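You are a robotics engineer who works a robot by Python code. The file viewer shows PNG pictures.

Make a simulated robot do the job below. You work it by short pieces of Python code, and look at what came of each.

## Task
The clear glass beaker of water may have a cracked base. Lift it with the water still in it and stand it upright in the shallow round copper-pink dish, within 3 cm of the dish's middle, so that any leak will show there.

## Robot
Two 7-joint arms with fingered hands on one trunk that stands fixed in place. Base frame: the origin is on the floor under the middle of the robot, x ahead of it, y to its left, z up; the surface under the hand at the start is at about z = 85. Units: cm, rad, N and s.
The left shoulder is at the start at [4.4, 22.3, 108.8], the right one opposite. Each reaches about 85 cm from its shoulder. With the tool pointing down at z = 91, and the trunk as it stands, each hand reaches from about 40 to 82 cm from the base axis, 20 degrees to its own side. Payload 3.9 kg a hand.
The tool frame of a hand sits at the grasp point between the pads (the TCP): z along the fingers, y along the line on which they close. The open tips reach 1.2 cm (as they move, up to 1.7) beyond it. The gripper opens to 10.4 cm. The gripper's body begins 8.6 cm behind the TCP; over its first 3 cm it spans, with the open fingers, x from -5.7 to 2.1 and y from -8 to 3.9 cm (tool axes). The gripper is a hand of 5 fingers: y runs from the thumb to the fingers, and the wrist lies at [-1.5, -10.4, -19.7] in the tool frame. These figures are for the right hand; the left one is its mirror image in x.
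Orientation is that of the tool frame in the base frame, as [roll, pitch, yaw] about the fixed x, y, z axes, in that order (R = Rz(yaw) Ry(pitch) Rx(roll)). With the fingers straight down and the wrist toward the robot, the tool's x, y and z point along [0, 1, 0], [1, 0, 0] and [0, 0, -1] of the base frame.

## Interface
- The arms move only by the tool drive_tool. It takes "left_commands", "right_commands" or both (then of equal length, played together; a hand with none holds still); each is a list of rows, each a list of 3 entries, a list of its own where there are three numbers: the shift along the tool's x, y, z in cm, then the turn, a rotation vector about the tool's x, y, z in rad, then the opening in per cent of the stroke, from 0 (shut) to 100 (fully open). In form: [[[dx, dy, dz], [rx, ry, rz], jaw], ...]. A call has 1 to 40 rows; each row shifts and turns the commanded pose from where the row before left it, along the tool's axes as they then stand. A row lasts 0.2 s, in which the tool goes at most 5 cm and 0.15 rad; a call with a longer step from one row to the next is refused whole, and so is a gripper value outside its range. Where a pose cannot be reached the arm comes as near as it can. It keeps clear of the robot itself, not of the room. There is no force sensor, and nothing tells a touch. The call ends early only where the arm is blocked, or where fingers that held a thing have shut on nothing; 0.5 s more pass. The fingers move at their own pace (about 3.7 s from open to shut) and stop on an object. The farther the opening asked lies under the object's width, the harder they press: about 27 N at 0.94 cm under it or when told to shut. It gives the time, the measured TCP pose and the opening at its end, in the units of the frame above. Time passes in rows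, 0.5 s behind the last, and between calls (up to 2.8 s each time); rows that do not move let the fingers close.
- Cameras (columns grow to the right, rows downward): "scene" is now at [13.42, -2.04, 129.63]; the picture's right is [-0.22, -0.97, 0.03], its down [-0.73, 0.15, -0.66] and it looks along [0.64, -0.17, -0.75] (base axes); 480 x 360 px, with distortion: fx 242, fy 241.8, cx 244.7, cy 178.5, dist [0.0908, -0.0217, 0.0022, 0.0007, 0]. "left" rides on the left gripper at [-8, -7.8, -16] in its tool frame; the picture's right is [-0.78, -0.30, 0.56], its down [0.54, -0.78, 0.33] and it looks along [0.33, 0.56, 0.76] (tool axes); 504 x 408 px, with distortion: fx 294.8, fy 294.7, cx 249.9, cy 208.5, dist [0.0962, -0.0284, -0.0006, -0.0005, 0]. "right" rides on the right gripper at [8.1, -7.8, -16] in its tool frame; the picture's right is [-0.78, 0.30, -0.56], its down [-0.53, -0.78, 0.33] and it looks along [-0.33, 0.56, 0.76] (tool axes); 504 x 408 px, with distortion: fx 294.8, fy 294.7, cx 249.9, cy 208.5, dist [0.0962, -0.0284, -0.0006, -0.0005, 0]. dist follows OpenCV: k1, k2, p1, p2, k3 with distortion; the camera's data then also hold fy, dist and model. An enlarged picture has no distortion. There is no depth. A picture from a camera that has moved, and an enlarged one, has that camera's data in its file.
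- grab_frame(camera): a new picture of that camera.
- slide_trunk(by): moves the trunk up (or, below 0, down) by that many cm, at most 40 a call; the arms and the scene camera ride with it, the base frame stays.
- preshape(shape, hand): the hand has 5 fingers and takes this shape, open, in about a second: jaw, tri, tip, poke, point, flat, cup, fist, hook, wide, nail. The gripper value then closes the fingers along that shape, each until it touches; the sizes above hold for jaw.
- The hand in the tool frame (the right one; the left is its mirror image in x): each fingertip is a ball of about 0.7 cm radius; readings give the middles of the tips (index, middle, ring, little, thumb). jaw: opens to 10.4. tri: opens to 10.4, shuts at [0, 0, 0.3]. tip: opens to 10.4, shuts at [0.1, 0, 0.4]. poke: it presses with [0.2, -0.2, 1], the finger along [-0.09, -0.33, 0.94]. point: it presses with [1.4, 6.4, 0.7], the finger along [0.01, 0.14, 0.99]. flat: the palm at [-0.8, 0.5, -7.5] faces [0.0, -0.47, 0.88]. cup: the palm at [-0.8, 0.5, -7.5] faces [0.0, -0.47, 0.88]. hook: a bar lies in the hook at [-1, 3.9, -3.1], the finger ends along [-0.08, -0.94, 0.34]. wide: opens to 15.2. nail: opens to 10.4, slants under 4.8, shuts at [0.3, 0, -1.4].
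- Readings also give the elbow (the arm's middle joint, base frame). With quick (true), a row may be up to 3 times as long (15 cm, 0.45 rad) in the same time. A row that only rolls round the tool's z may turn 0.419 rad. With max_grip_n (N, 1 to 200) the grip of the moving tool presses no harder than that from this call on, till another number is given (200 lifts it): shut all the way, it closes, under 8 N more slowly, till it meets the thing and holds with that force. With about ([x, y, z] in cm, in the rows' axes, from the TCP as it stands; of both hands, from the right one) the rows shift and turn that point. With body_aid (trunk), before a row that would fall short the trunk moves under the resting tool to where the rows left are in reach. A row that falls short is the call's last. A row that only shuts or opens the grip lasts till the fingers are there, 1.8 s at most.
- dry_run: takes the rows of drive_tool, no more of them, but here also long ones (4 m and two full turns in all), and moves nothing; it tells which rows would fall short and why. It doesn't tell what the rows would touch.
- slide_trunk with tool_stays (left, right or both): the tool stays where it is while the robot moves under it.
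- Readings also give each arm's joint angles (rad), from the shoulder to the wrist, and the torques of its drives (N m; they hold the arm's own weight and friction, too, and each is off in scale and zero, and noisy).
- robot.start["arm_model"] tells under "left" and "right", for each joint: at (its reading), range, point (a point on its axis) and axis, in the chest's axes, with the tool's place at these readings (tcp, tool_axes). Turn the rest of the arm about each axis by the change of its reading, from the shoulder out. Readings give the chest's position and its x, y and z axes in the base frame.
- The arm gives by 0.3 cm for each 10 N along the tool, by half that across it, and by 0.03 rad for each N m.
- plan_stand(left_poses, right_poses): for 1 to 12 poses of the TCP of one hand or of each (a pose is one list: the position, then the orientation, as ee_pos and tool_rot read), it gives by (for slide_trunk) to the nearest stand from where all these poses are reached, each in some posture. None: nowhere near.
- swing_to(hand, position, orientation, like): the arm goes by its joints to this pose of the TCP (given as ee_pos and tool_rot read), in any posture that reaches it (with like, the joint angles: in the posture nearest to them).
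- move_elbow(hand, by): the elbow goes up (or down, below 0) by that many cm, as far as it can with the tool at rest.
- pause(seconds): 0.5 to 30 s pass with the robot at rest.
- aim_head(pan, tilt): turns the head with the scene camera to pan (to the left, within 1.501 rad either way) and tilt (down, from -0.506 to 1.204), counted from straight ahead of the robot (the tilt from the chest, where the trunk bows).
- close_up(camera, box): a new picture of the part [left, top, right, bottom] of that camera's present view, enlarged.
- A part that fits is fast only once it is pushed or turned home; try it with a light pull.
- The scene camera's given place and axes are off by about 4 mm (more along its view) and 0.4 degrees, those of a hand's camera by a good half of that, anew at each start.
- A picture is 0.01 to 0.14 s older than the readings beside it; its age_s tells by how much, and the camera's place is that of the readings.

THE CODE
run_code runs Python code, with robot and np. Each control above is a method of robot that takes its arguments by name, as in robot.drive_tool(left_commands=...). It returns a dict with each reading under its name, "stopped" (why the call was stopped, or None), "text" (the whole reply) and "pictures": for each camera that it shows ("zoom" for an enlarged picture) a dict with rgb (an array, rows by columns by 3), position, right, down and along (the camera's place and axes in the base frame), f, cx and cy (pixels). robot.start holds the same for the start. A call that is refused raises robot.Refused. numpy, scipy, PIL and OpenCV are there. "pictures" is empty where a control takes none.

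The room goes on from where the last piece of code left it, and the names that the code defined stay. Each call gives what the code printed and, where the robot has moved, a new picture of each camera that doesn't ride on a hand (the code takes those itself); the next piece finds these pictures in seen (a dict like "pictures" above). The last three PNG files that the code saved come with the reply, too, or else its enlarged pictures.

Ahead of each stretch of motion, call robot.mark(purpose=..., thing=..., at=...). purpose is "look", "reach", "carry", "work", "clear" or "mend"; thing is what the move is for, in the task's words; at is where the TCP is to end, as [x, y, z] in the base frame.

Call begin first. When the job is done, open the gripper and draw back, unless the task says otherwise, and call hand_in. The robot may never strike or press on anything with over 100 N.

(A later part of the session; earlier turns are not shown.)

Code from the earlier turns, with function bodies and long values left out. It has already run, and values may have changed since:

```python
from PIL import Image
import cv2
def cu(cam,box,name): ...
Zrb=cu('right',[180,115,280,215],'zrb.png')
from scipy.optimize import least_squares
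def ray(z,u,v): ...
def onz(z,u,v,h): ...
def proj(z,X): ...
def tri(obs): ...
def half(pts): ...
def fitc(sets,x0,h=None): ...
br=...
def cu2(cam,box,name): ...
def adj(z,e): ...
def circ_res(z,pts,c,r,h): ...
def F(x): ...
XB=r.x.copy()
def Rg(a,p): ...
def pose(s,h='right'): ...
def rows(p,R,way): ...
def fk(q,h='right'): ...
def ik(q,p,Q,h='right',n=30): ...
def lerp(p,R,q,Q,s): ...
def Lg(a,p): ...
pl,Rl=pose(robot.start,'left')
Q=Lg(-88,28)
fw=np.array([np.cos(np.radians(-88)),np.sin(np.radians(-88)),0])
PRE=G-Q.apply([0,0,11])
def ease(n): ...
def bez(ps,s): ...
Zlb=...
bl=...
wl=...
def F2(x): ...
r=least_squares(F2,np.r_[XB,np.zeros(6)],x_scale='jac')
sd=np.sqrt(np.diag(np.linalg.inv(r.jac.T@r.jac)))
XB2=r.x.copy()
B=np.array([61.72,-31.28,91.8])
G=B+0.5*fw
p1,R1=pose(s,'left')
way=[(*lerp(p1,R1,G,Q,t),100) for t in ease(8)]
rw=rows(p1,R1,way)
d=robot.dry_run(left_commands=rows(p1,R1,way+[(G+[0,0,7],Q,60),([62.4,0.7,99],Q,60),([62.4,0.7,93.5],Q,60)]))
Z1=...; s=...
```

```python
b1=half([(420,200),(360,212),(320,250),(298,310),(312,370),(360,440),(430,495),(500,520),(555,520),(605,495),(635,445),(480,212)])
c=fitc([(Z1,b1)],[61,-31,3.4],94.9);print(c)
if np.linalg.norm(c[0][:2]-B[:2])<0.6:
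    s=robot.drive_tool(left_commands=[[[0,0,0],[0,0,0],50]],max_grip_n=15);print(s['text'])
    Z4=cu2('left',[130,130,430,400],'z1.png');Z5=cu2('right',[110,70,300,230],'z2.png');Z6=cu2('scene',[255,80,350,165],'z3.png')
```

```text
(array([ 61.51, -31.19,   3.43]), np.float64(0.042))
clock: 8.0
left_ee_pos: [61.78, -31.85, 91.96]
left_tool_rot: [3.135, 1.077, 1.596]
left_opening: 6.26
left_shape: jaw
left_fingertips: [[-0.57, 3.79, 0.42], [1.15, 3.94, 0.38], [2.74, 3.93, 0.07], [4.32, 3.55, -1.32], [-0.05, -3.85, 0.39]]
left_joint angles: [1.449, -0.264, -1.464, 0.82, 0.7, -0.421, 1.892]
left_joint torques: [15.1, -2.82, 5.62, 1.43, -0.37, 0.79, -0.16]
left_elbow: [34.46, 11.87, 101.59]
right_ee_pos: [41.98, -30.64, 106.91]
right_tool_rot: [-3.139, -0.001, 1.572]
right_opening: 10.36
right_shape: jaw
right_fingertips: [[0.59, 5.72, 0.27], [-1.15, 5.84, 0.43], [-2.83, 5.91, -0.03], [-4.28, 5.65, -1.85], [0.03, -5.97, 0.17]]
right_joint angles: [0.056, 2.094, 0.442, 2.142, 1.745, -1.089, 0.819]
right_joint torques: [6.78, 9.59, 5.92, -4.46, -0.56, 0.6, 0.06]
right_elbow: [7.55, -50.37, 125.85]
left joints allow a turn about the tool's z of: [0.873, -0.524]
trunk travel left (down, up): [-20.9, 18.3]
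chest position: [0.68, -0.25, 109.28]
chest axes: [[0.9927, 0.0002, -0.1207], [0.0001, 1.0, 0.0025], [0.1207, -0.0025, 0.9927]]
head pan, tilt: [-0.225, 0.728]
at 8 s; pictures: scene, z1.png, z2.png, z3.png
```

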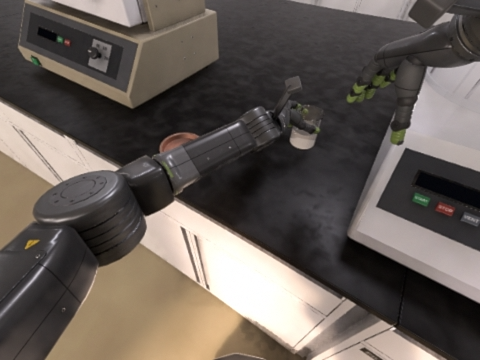

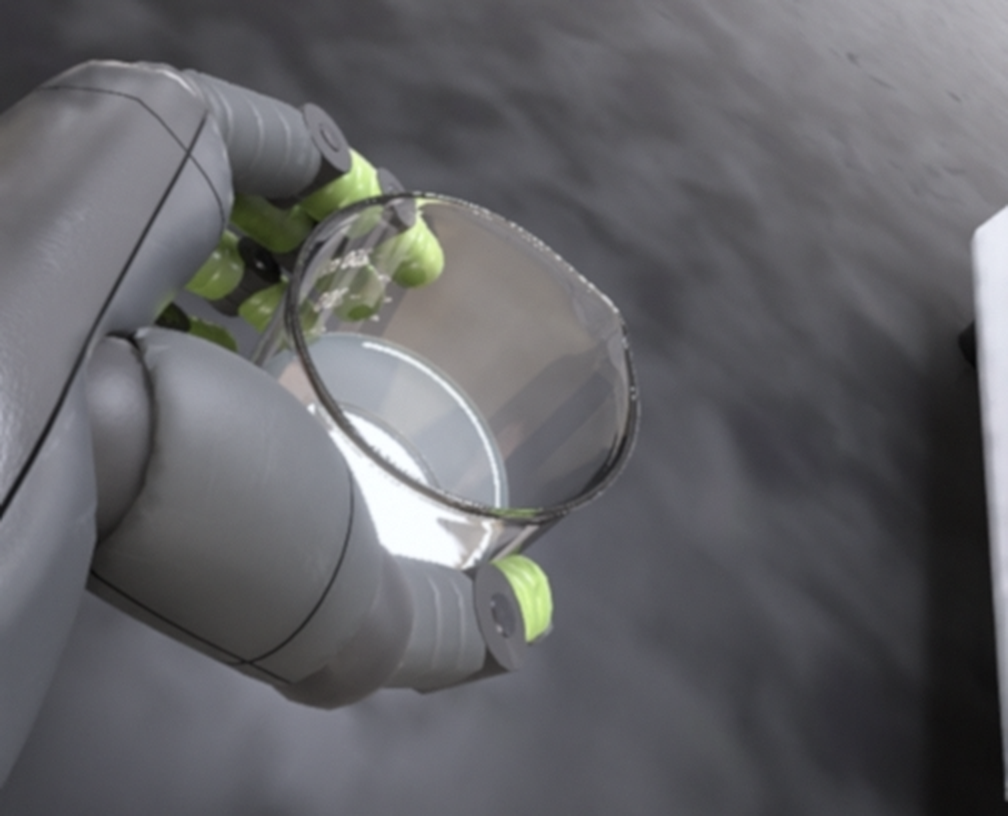

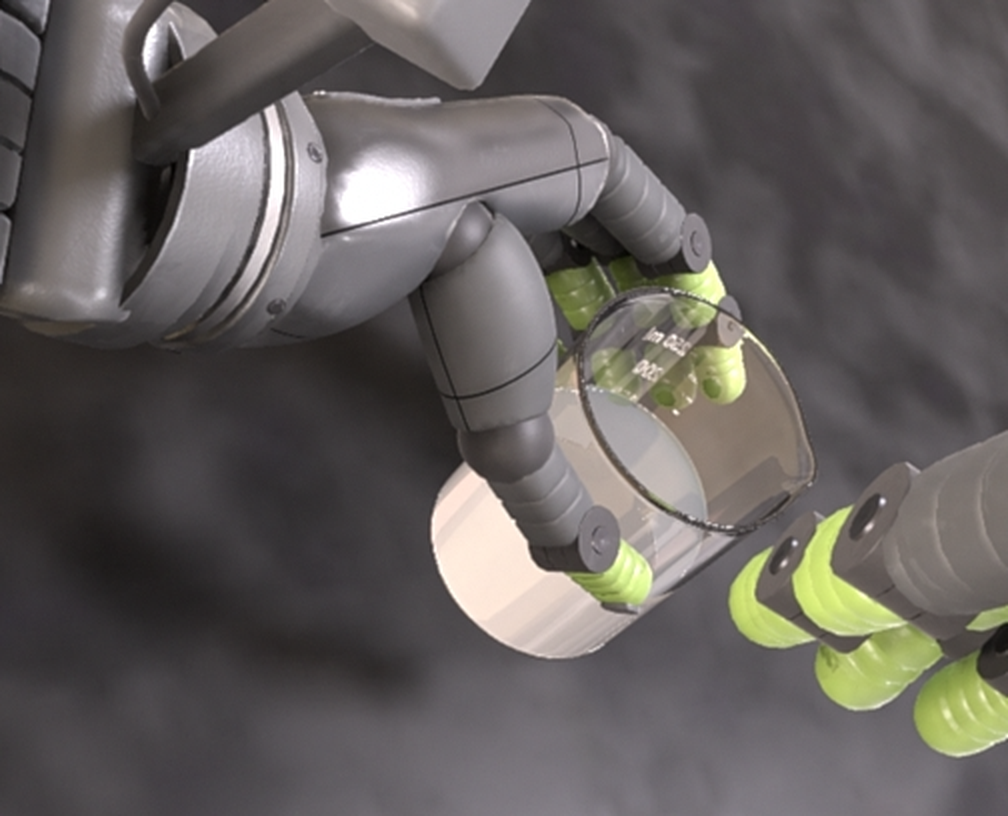

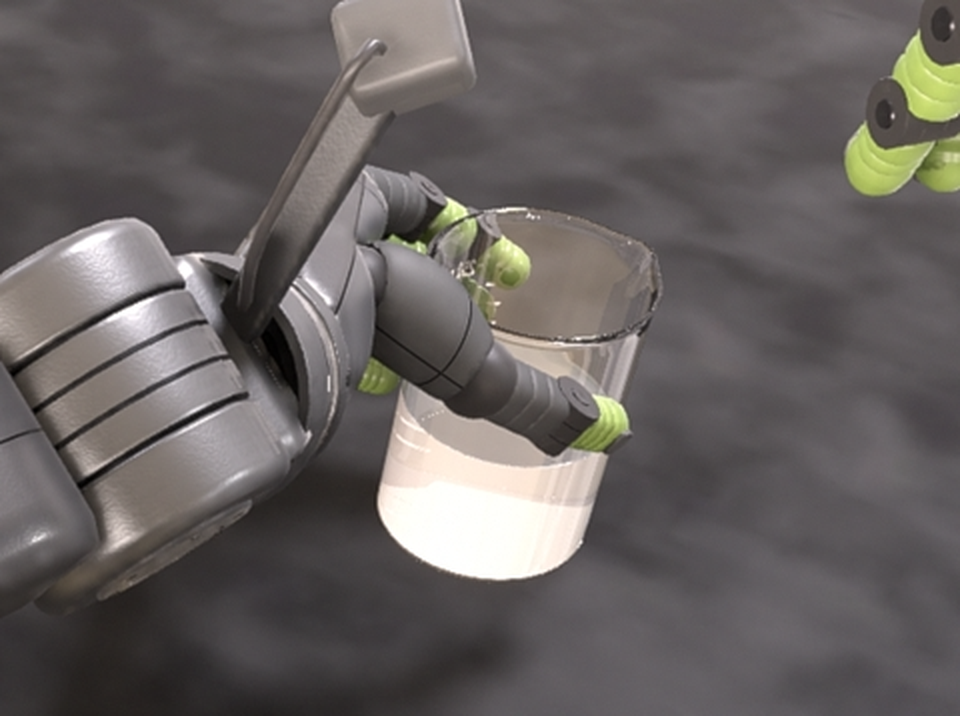

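```python
pg,Rgp=pose(s,'left');off=pg[:2]-np.array([61.65,-31.2])
D=np.r_[np.array([62.4,1.2])+off,pg[2]+2.0];print(D)
robot.mark(purpose='carry',thing='clear glass beaker of water',at=D.tolist())
way=[(bez([pg,pg+[0,0,4],pg+[0,2.5,6]],t),Rgp,50) for t in ease(7)]
s=robot.drive_tool(left_commands=rows(pg,Rgp,way));print(s['text'][:500],s['stopped'])
Z7=cu2('left',[130,130,430,400],'z1.png');Z8=cu2('right',[130,40,320,200],'z2.png');Z9=cu2('scene',[255,60,350,145],'z3.png')
```

```text
[62.53  0.55 93.96]
clock: 9.9
left_ee_pos: [61.9, -29.23, 97.74]
left_tool_rot: [3.141, 1.078, 1.602]
left_opening: 6.12
left_shape: jaw
left_fingertips: [[-0.57, 3.79, 0.42], [1.05, 3.97, 0.38], [2.74, 3.93, 0.07], [4.32, 3.55, -1.32], [-0.04, -3.81, 0.34]]
left_joint angles: [1.58, -0.148, -1.484, 1.005, 0.798, -0.515, 1.939]
left_joint torques: [16.92, -1.25, 8.29, 1.81, -0.7, 1.17, 0.02]
left_elbow: [36.69, 15.44, 105.59]
right_ee_pos: [42.01, -30.65, 106.9]
right_tool_rot: [-3.139, -0.001, 1.572]
right_openin None
at 10 s; pictures: scene, z1.png, z2.png, z3.png
```

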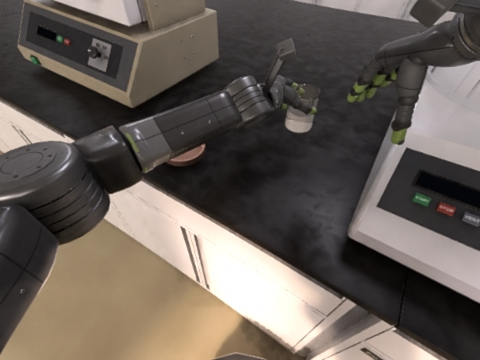

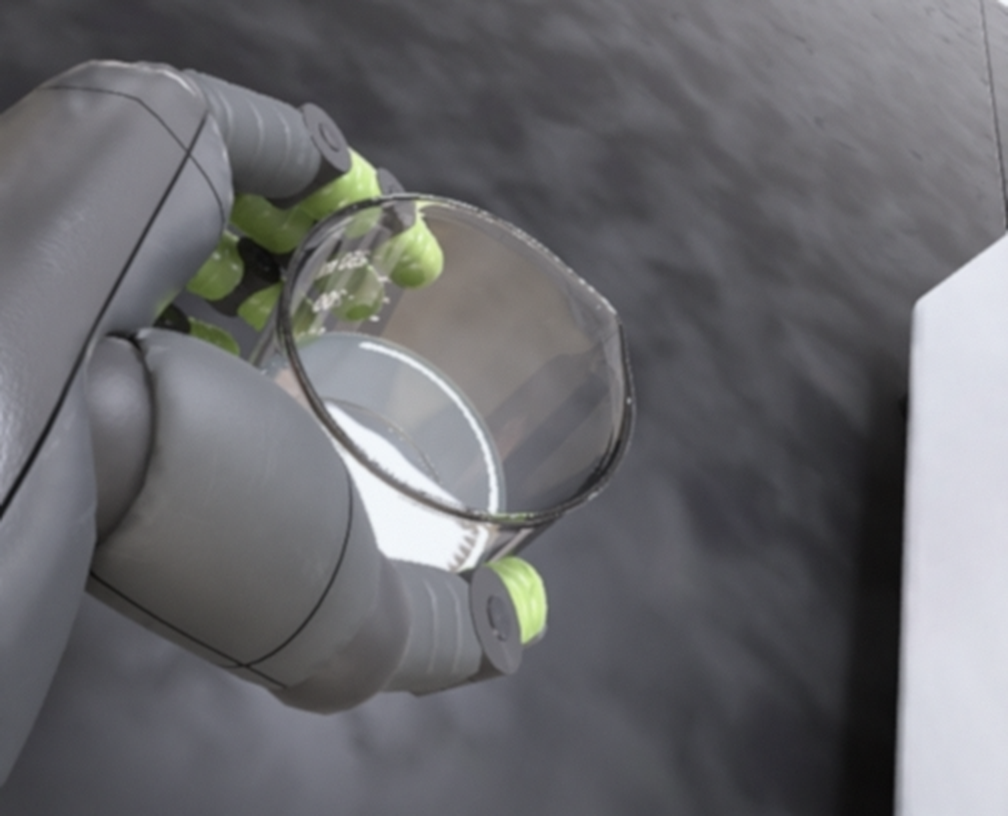

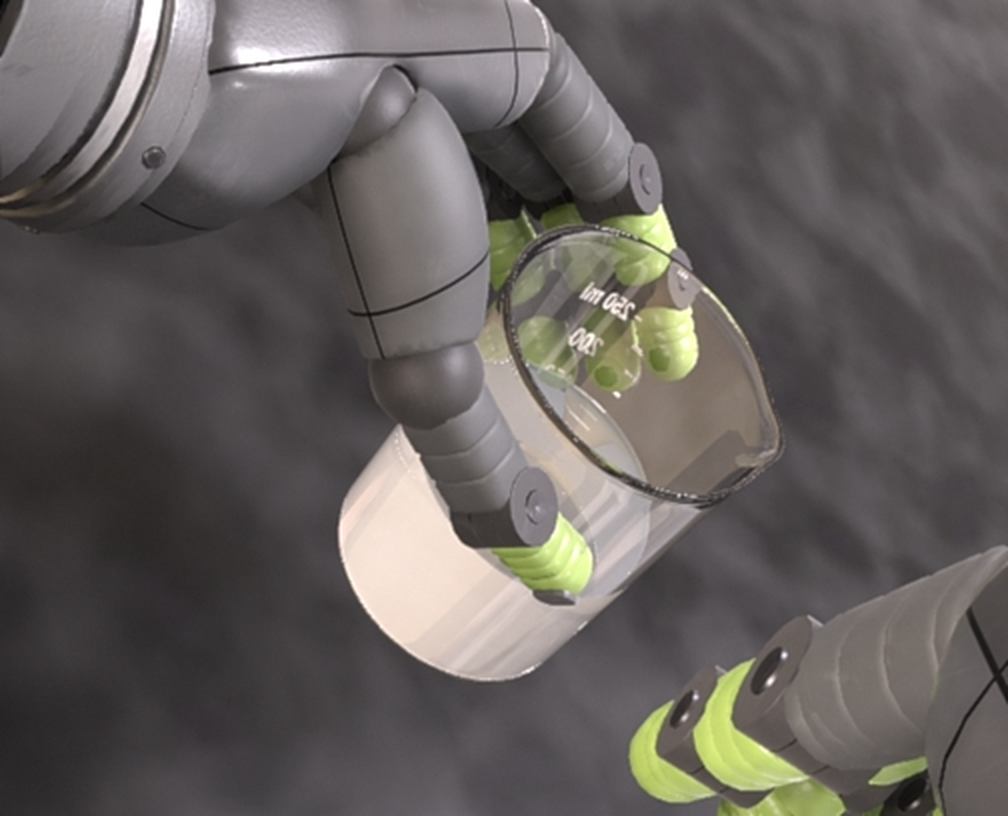

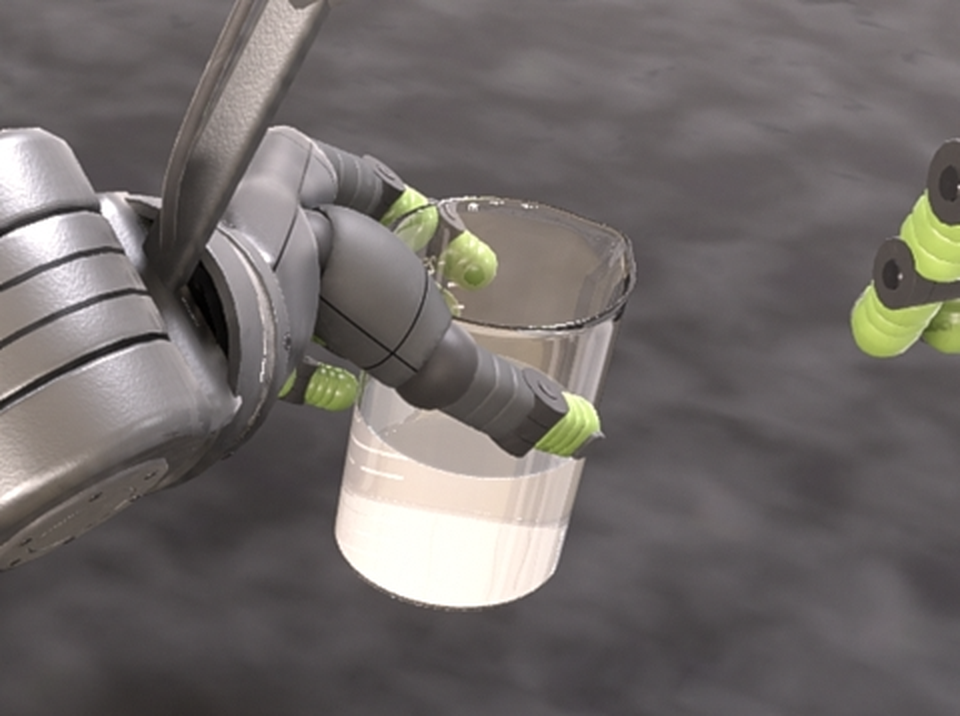

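```python
p2,R2=pose(s,'left');H=np.array([62.5,0.45,96.9])
way=[(bez([p2,p2+[0,8,1.5],H+[0,-4,2.5],H],t),R2,50) for t in ease(17)]
d=robot.dry_run(left_commands=rows(p2,R2,way+[(H-[0,0,3.5],R2,50),(H+[0,10,6],R2,50)]));print(d['text'])
if d['text'].startswith('every'):
    s=robot.drive_tool(left_commands=rows(p2,R2,way));print(s['text'][:500],s['stopped'])
    Z10=cu2('left',[130,130,430,400],'z1.png');Z11=cu2('right',[0,0,120,97],'z2.png');Z12=cu2('scene',[135,85,235,180],'z3.png')
```

```text
every row is in reach
left fingertips at the last pose, as now bent (base frame): [[66.1, 9.9, 103.2], [66.3, 10.7, 101.7], [66.2, 11.9, 100.4], [65.8, 13.7, 99.6], [58.5, 10.0, 102.7]]
clock: 13.9
left_ee_pos: [62.36, 0.5, 96.72]
left_tool_rot: [3.141, 1.078, 1.602]
left_opening: 6.22
left_shape: jaw
left_fingertips: [[-0.57, 3.79, 0.42], [1.05, 3.97, 0.38], [2.74, 3.93, 0.07], [4.32, 3.55, -1.32], [-0.04, -3.81, 0.34]]
left_joint angles: [1.656, 0.668, -1.637, 1.588, 1.264, -0.311, 1.555]
left_joint torques: [15.76, -0.01, 9.6, 0.03, -0.17, 1.45, 0.04]
left_elbow: [31.46, 41.05, 107.92]
right_ee_pos: [42.02, -30.6, 106.92]
right_tool_rot: [-3.139, -0.001, 1.572]
right_opening None
at 14 s; pictures: scene, z1.png, z2.png, z3.png
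```

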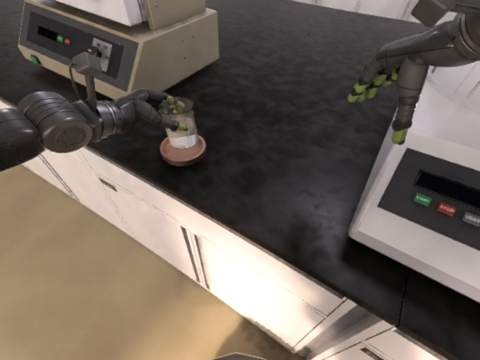

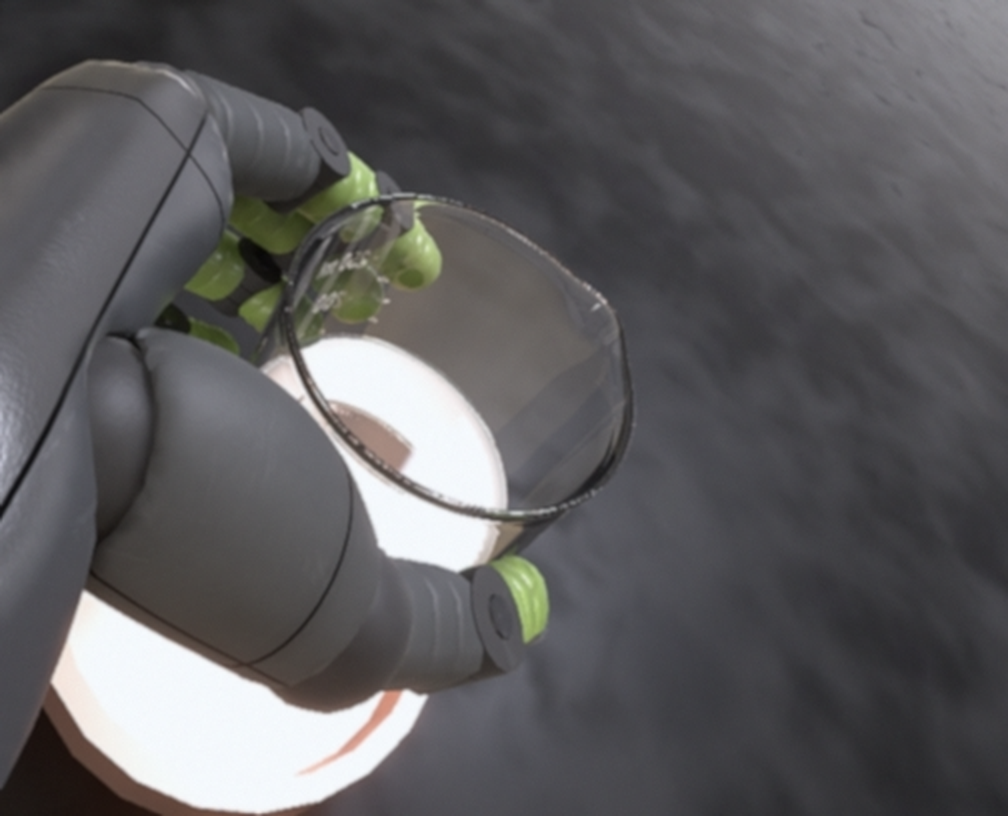

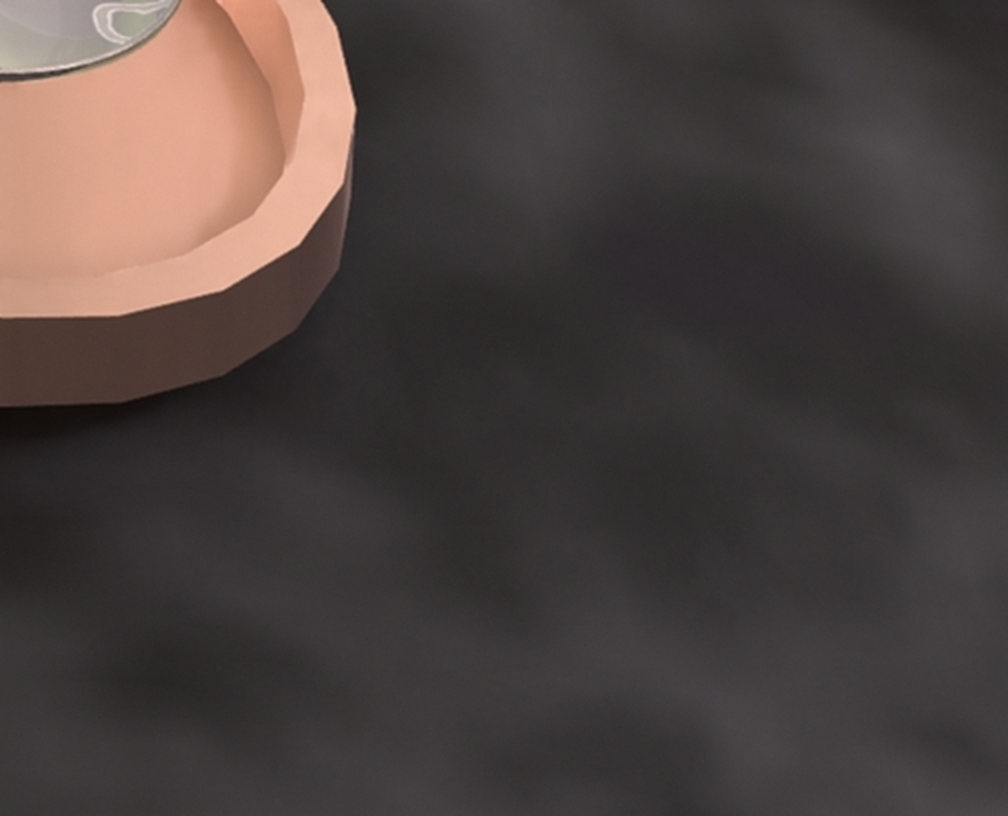

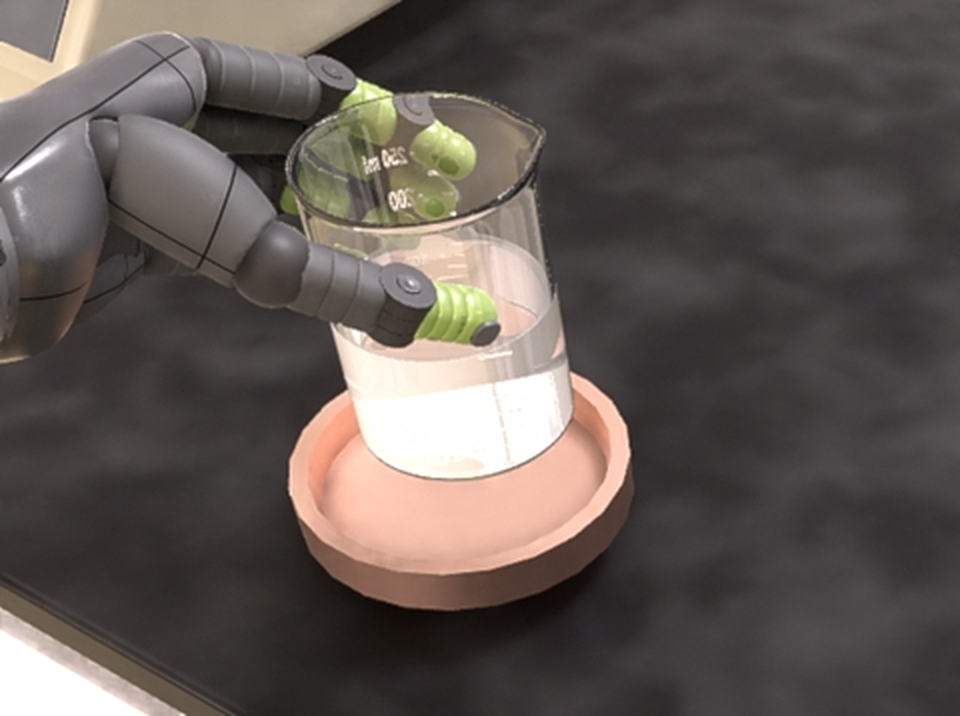

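```python
ES,EL,ER=XB2[:18].reshape(3,6);T=Q*Rl.inv();EL2=np.r_[T.apply(EL[:3]),T.apply(EL[3:])]
S12,R11,L10=adj(Z12,ES),adj(Z11,ER),adj(Z10,EL2)
d_s=half([(289,462),(289,495),(304,526),(334,551),(375,568),(423,575),(474,572),(525,558),(570,536),(604,506),(625,473),(631,441),(620,410),(597,384),(303,430),(329,401)])
d_r=half([(335,25),(356,108),(343,183),(298,245),(222,291),(118,316),(2,317)])
d_l=half([(50,685),(83,738),(135,781),(198,807),(262,813),(322,801),(370,771),(405,730),(427,695)])
b_s=half([(360,432),(380,459),(410,474),(450,480),(490,476),(530,461),(560,436),(572,412)])
b_r=half([(2,81),(50,78),(100,66),(145,44),(175,12)])
r_s=half([(290,170),(300,198),(335,220),(390,230),(440,225),(490,207),(525,180),(300,140),(340,112),(400,95),(460,95)])
r_l=half([(410,197),(350,210),(310,250),(287,310),(305,380),(360,450),(430,496),(500,516),(555,511),(600,484),(627,435),(480,213)])
print('dish',fitc([(S12,d_s),(R11,d_r),(L10,d_l)],[62,1,5.5,88.6]),fitc([(S12,d_s),(R11,d_r)],[62,1,5.5,88.6]),fitc([(S12,d_s),(L10,d_l)],[62,1,5.5,88.6]))
print('base',fitc([(S12,b_s),(R11,b_r)],[62,1,3.3,90.2]))
print('rim',fitc([(S12,r_s),(L10,r_l)],[62,1,3.5,99.6]))
for h in (90,90.3,90.6):print(h,fitc([(S12,b_s)],[62,1,3.3],h))
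print(fitc([(S12,d_s)],[62,1,5.5],88.6),fitc([(L10,d_l)],[62,1,5.5],88.6))
```

```text
dish (array([62.64,  1.29,  5.59, 88.45]), np.float64(0.075)) (array([62.48,  1.21,  5.58, 88.61]), np.float64(0.035)) (array([62.68,  1.28,  5.61, 88.43]), np.float64(0.082))
base (array([62.19,  0.7 ,  3.38, 90.74]), np.float64(0.006))
rim (array([62.38,  0.91,  3.47, 99.76]), np.float64(0.105))
90 (array([63.12,  0.76,  3.45]), np.float64(0.007))
90.3 (array([62.74,  0.73,  3.42]), np.float64(0.007))
90.6 (array([62.37,  0.71,  3.4 ]), np.float64(0.007))
(array([62.51,  1.22,  5.58]), np.float64(0.04)) (array([62.49,  1.53,  5.49]), np.float64(0.023))
at 14 s; pictures: none, as the robot has not moved
```

```python
p3,R3=pose(s,'left');E=p3+[0.08,0.45,-3.1]
robot.mark(purpose='carry',thing='clear glass beaker of water',at=E.tolist())
way=[(bez([p3,p3+[0.08,0.45,-1.0],p3+[0.08,0.45,-2.5],E],t),R3,50) for t in ease(8)]
s=robot.drive_tool(left_commands=rows(p3,R3,way));print(s['text'][:500],s['stopped'])
Z13=cu2('left',[130,130,430,400],'z1.png');Z14=cu2('right',[0,0,120,97],'z2.png');Z15=cu2('scene',[135,85,235,180],'z3.png')
```

```text
clock: 15.7
left_ee_pos: [62.34, 0.87, 93.72]
left_tool_rot: [3.141, 1.078, 1.602]
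left_opening: 6.22
left_shape: jaw
left_fingertips: [[-0.57, 3.79, 0.42], [1.05, 3.97, 0.38], [2.74, 3.93, 0.07], [4.32, 3.55, -1.32], [-0.04, -3.81, 0.34]]
left_joint angles: [1.588, 0.672, -1.634, 1.573, 1.218, -0.271, 1.546]
left_joint torques: [15.92, 0.61, 9.51, 1.39, -0.29, 1.57, 0.12]
left_elbow: [31.13, 41.36, 106.02]
right_ee_pos: [42.01, -30.6, 106.91]
right_tool_rot: [-3.139, -0.001, 1.572]
right_openin None
at 16 s; pictures: scene, z1.png, z2.png, z3.png
```

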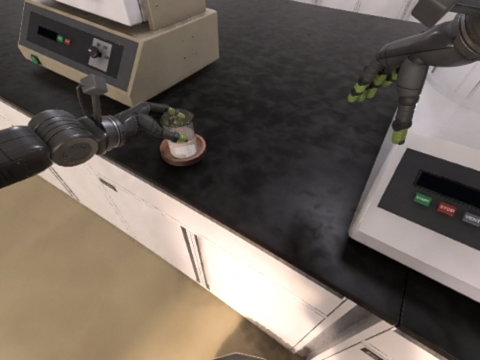

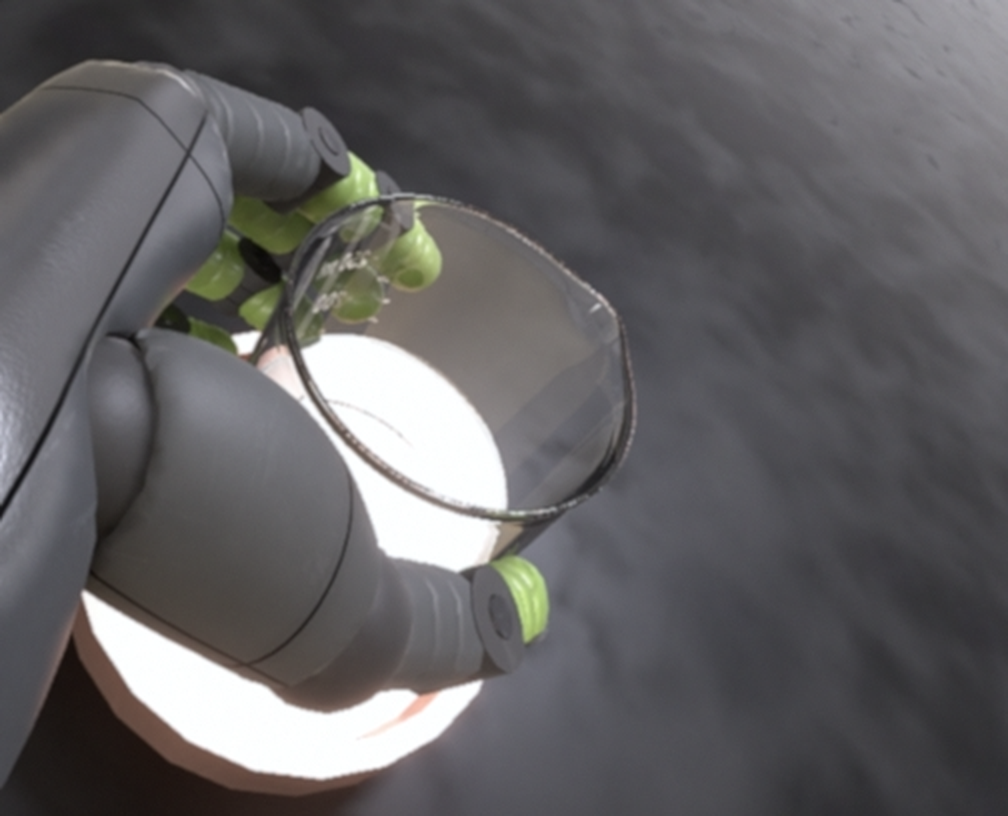

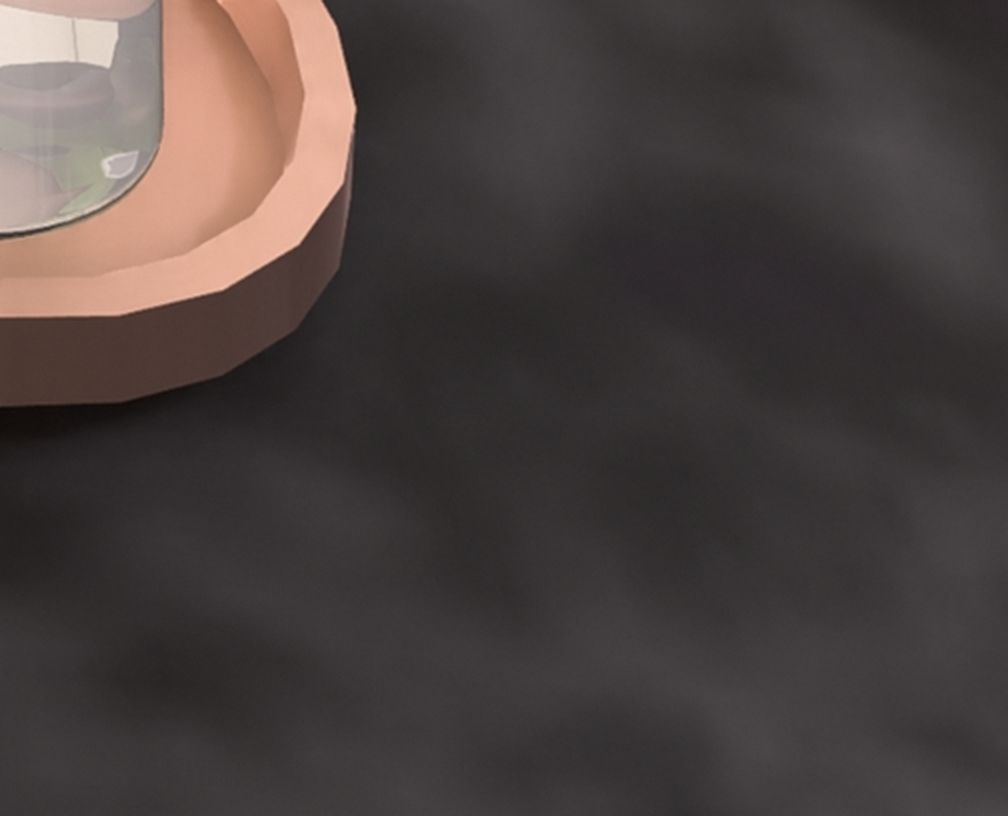

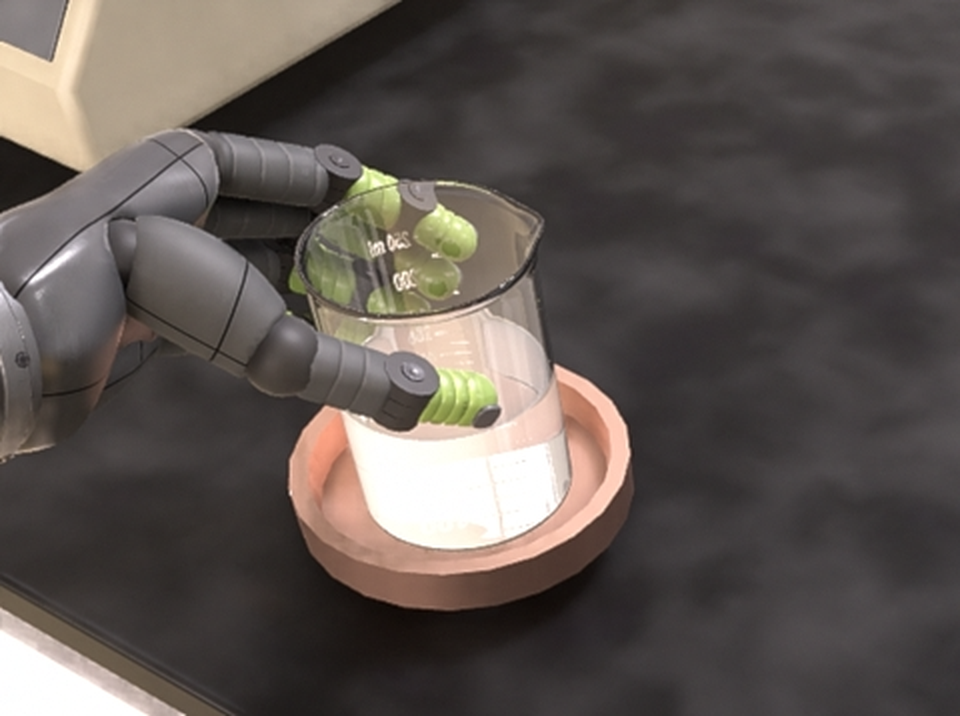

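```python
p4,R4=pose(s,'left')
s=robot.drive_tool(left_commands=rows(p4,R4,[(p4-[0,0,0.18],R4,50),(p4-[0,0,0.33],R4,50)]));print(s['text'][:500],s['stopped'])
Z16=cu2('left',[130,130,430,400],'z1.png');Z17=cu2('right',[0,0,120,97],'z2.png');Z18=cu2('scene',[135,85,235,180],'z3.png')
def shift(a,b,box):
    l,t,r_,bt=[v//2 for v in box]
    g=lambda z:cv2.GaussianBlur(cv2.cvtColor(z['rgb'],cv2.COLOR_RGB2GRAY).astype(np.float32),(0,0),1)[t:bt,l:r_]
    return cv2.findTransformECC(g(a),g(b),np.eye(2,3,dtype=np.float32),cv2.MOTION_TRANSLATION)[1][:,2]
print('hand',shift(Z15,Z18,(20,110,230,400)),'rim',shift(Z15,Z18,(480,170,570,310)),'dish',shift(Z15,Z18,(540,540,660,620)),'in hand',shift(Z13,Z16,(480,200,680,480)))
```

```text
clock: 16.5
left_ee_pos: [62.25, 0.88, 93.56]
left_tool_rot: [3.135, 1.077, 1.596]
left_opening: 6.24
left_shape: jaw
left_fingertips: [[-0.57, 3.79, 0.42], [1.08, 3.82, 0.45], [2.7, 3.91, 0.02], [4.32, 3.55, -1.32], [0.04, -3.87, 0.34]]
left_joint angles: [1.58, 0.672, -1.63, 1.571, 1.208, -0.267, 1.55]
left_joint torques: [14.38, 0.05, 9.02, 0.9, -0.18, 1.17, 0.02]
left_elbow: [30.94, 41.02, 105.91]
right_ee_pos: [41.99, -30.61, 106.92]
right_tool_rot: [-3.139, -0.001, 1.572]
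right_opening: 10 None
hand [2.938 3.425] rim [1.794 5.4  ] dish [-0.188  0.101] in hand [0.089 0.787]
at 17 s; pictures: scene, z1.png, z2.png, z3.png
```

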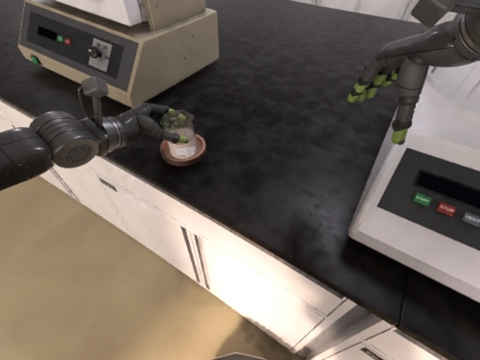

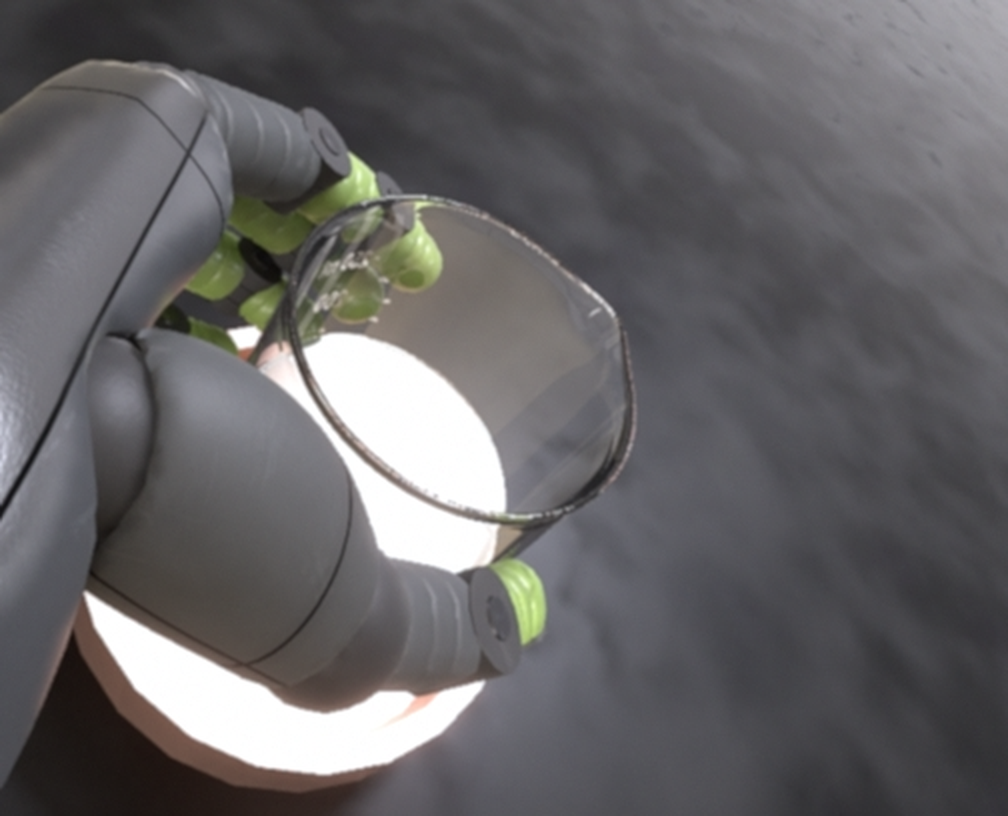

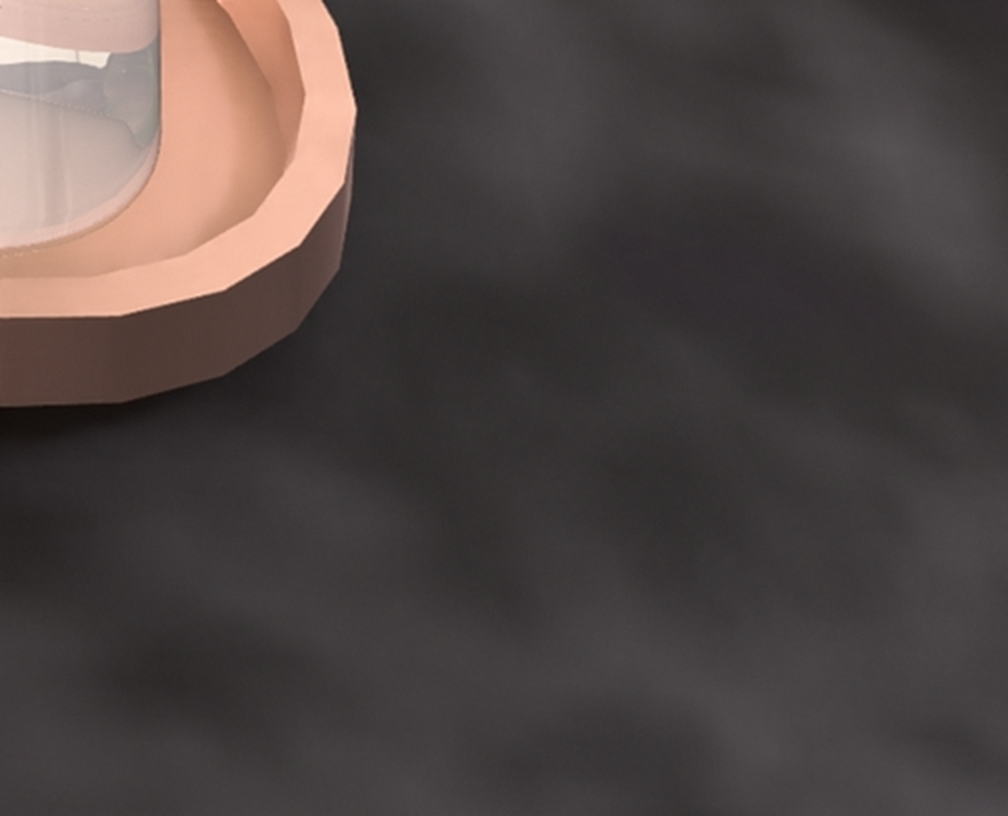

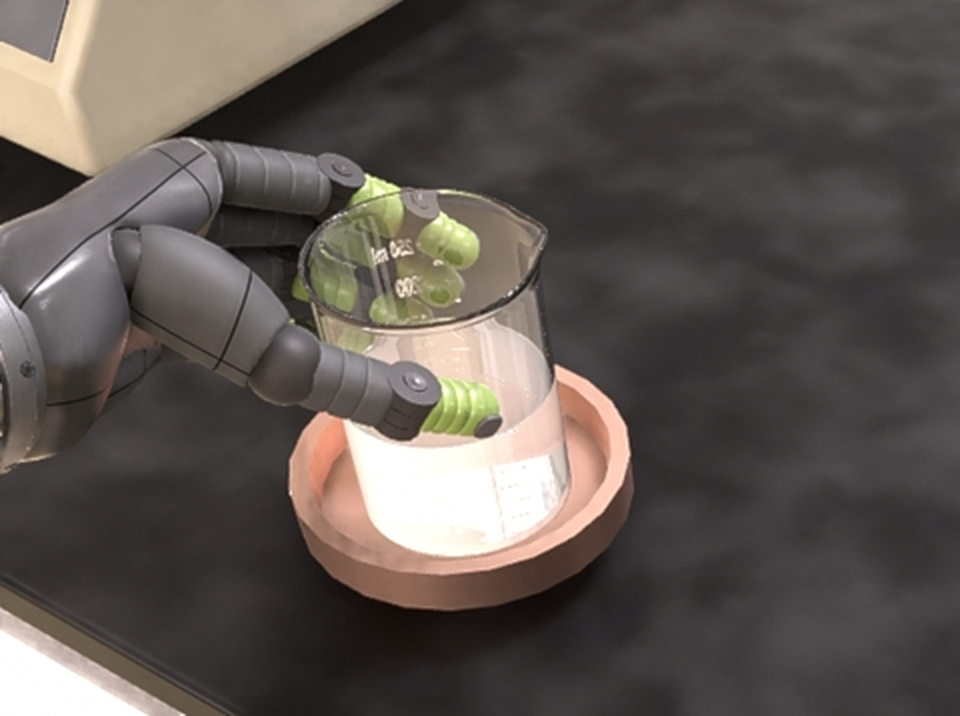

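```python
p5,R5=pose(s,'left');O=p5-R5.apply([0,0,14])+[-3,0,3]
way=[(p5,R5,100)]+[(bez([p5,p5-R5.apply([0,0,9]),O],t),R5,100) for t in ease(9)]
d=robot.dry_run(left_commands=rows(p5,R5,way));print(d['text'],O)
robot.mark(purpose='clear',thing='clear glass beaker of water',at=O.tolist())
s=robot.drive_tool(left_commands=[[[0,0,0],[0,0,0],100]]);print(s['left_opening'],s['stopped'])
if s['left_opening']>9.5 and d['text'].startswith('every'):
    s=robot.drive_tool(left_commands=rows(p5,R5,way[1:]));print(s['text'][:500],s['stopped'])
PL2=robot.grab_frame(camera='left')['pictures']['left'];c=proj(PL2,[62.3,1.2,91])[0]
Z19=cu2('left',[c[0]-90,c[1]-80,c[0]+90,min(408,c[1]+80)],'z1.png');Z20=cu2('right',[0,0,120,97],'z2.png');Z21=cu2('scene',[135,85,235,180],'z3.png')
```

```text
every row is in reach
left fingertips at the last pose, as now bent (base frame): [[62.8, 12.7, 103.3], [62.9, 13.5, 101.8], [62.9, 14.6, 100.6], [62.5, 16.5, 99.8], [55.1, 12.8, 102.9]] [ 58.847  13.201 103.195]
9.87 None
clock: 21.3
left_ee_pos: [59.11, 13.09, 102.94]
left_tool_rot: [-3.139, 1.076, 1.603]
left_opening: 9.9
left_shape: jaw
left_fingertips: [[-0.64, 5.85, 0.29], [1.14, 5.95, 0.4], [2.82, 5.84, 0.0], [4.27, 5.86, -1.91], [-0.05, -5.94, 0.13]]
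left_joint angles: [1.705, 1.009, -1.522, 1.712, 1.854, -0.464, 0.97]
left_joint torques: [13.44, -0.44, 8.36, -0.33, -0.09, 1.13, -0.01]
left_elbow: [23.65, 49.15, 109.11]
right_ee_pos: [41.96, -30.57, 106.94]
right_tool_rot: [-3.139, -0.001, 1.572]
right_ope None
at 21 s; pictures: scene, z1.png, z2.png, z3.png
```

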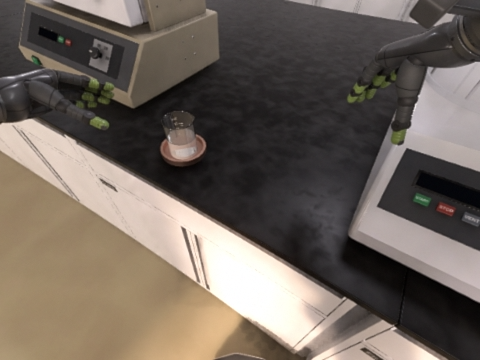

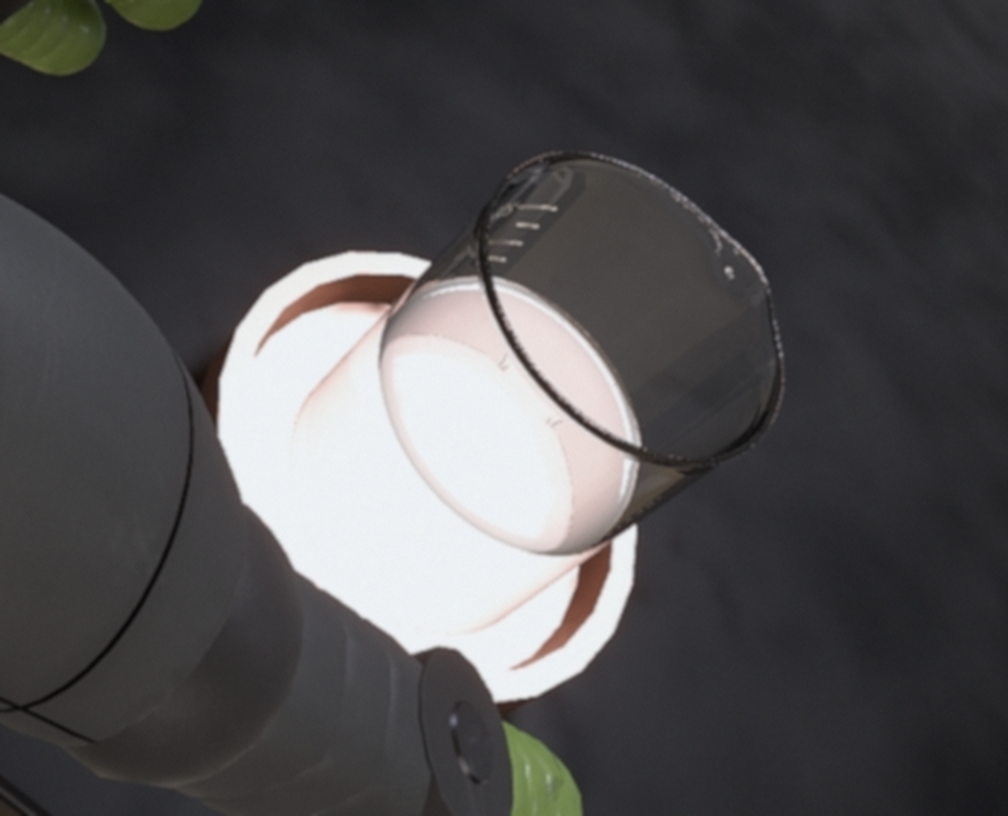

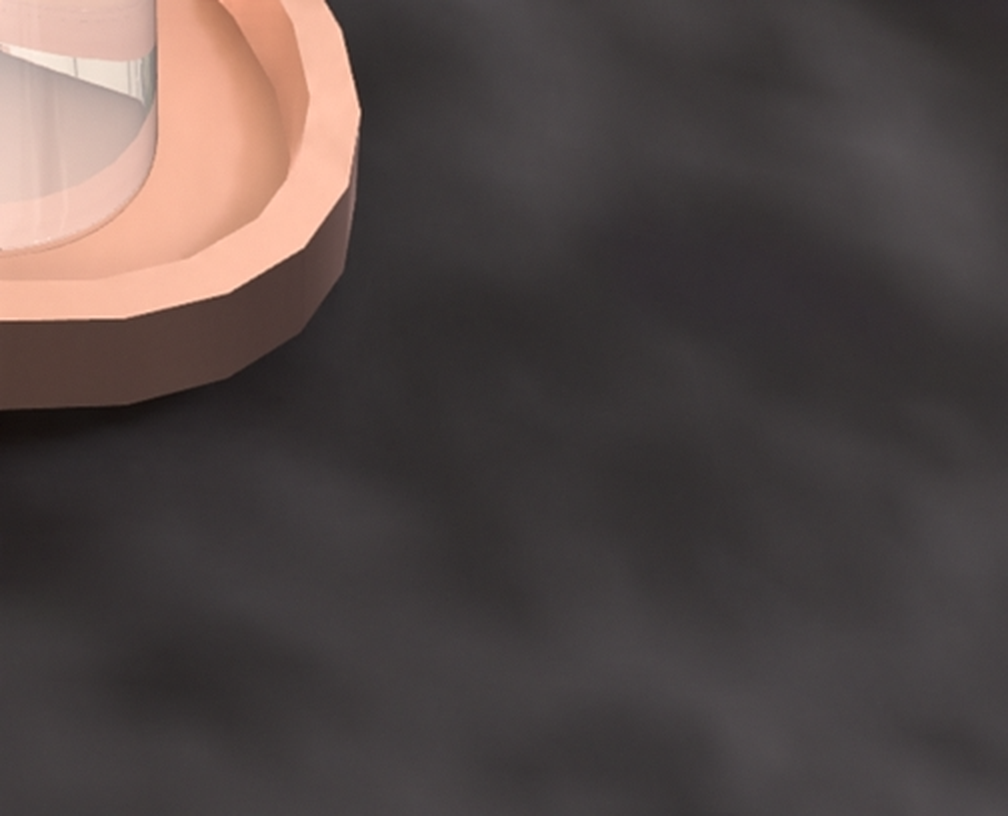

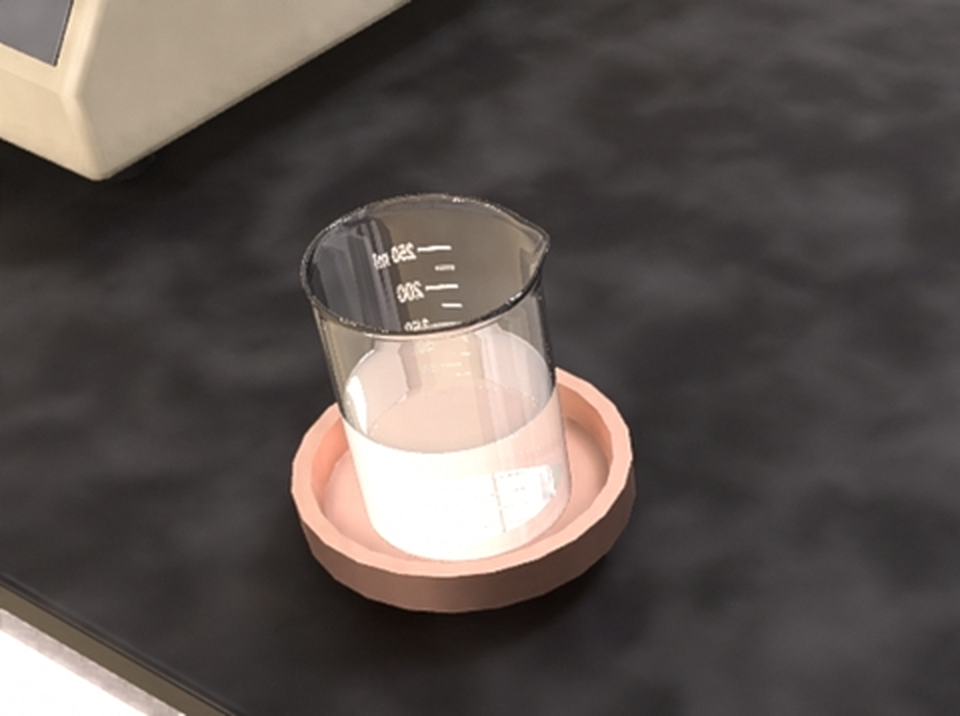

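```python
S21=adj(Z21,ES)
dd=fitc([(S21,half([(292,464),(292,497),(307,528),(337,553),(378,570),(426,577),(477,574),(528,560),(573,538),(607,508),(628,475),(633,443),(622,412),(599,386),(306,432)]))],[62,1,5.5],88.6)
rr=fitc([(S21,half([(304,275),(318,305),(355,327),(410,335),(460,327),(505,307),(535,275),(318,237),(360,210),(420,196),(470,199)])),(adj(Z19,EL2),half([(575,156),(520,172),(488,212),(483,260),(505,330),(560,400),(630,450),(690,464),(745,447),(776,405),(630,168)]))],[62,1,3.5,96.5])
print(dd,rr,np.linalg.norm(dd[0][:2]-rr[0][:2]))
```

```text
(array([62.54,  1.2 ,  5.59]), np.float64(0.038)) (array([62.36,  1.31,  3.5 , 96.42]), np.float64(0.111)) 0.2109502310972897
at 21 s; pictures: none, as the robot has not moved
```

Request:
hand_in()

```text
Handed in.
```

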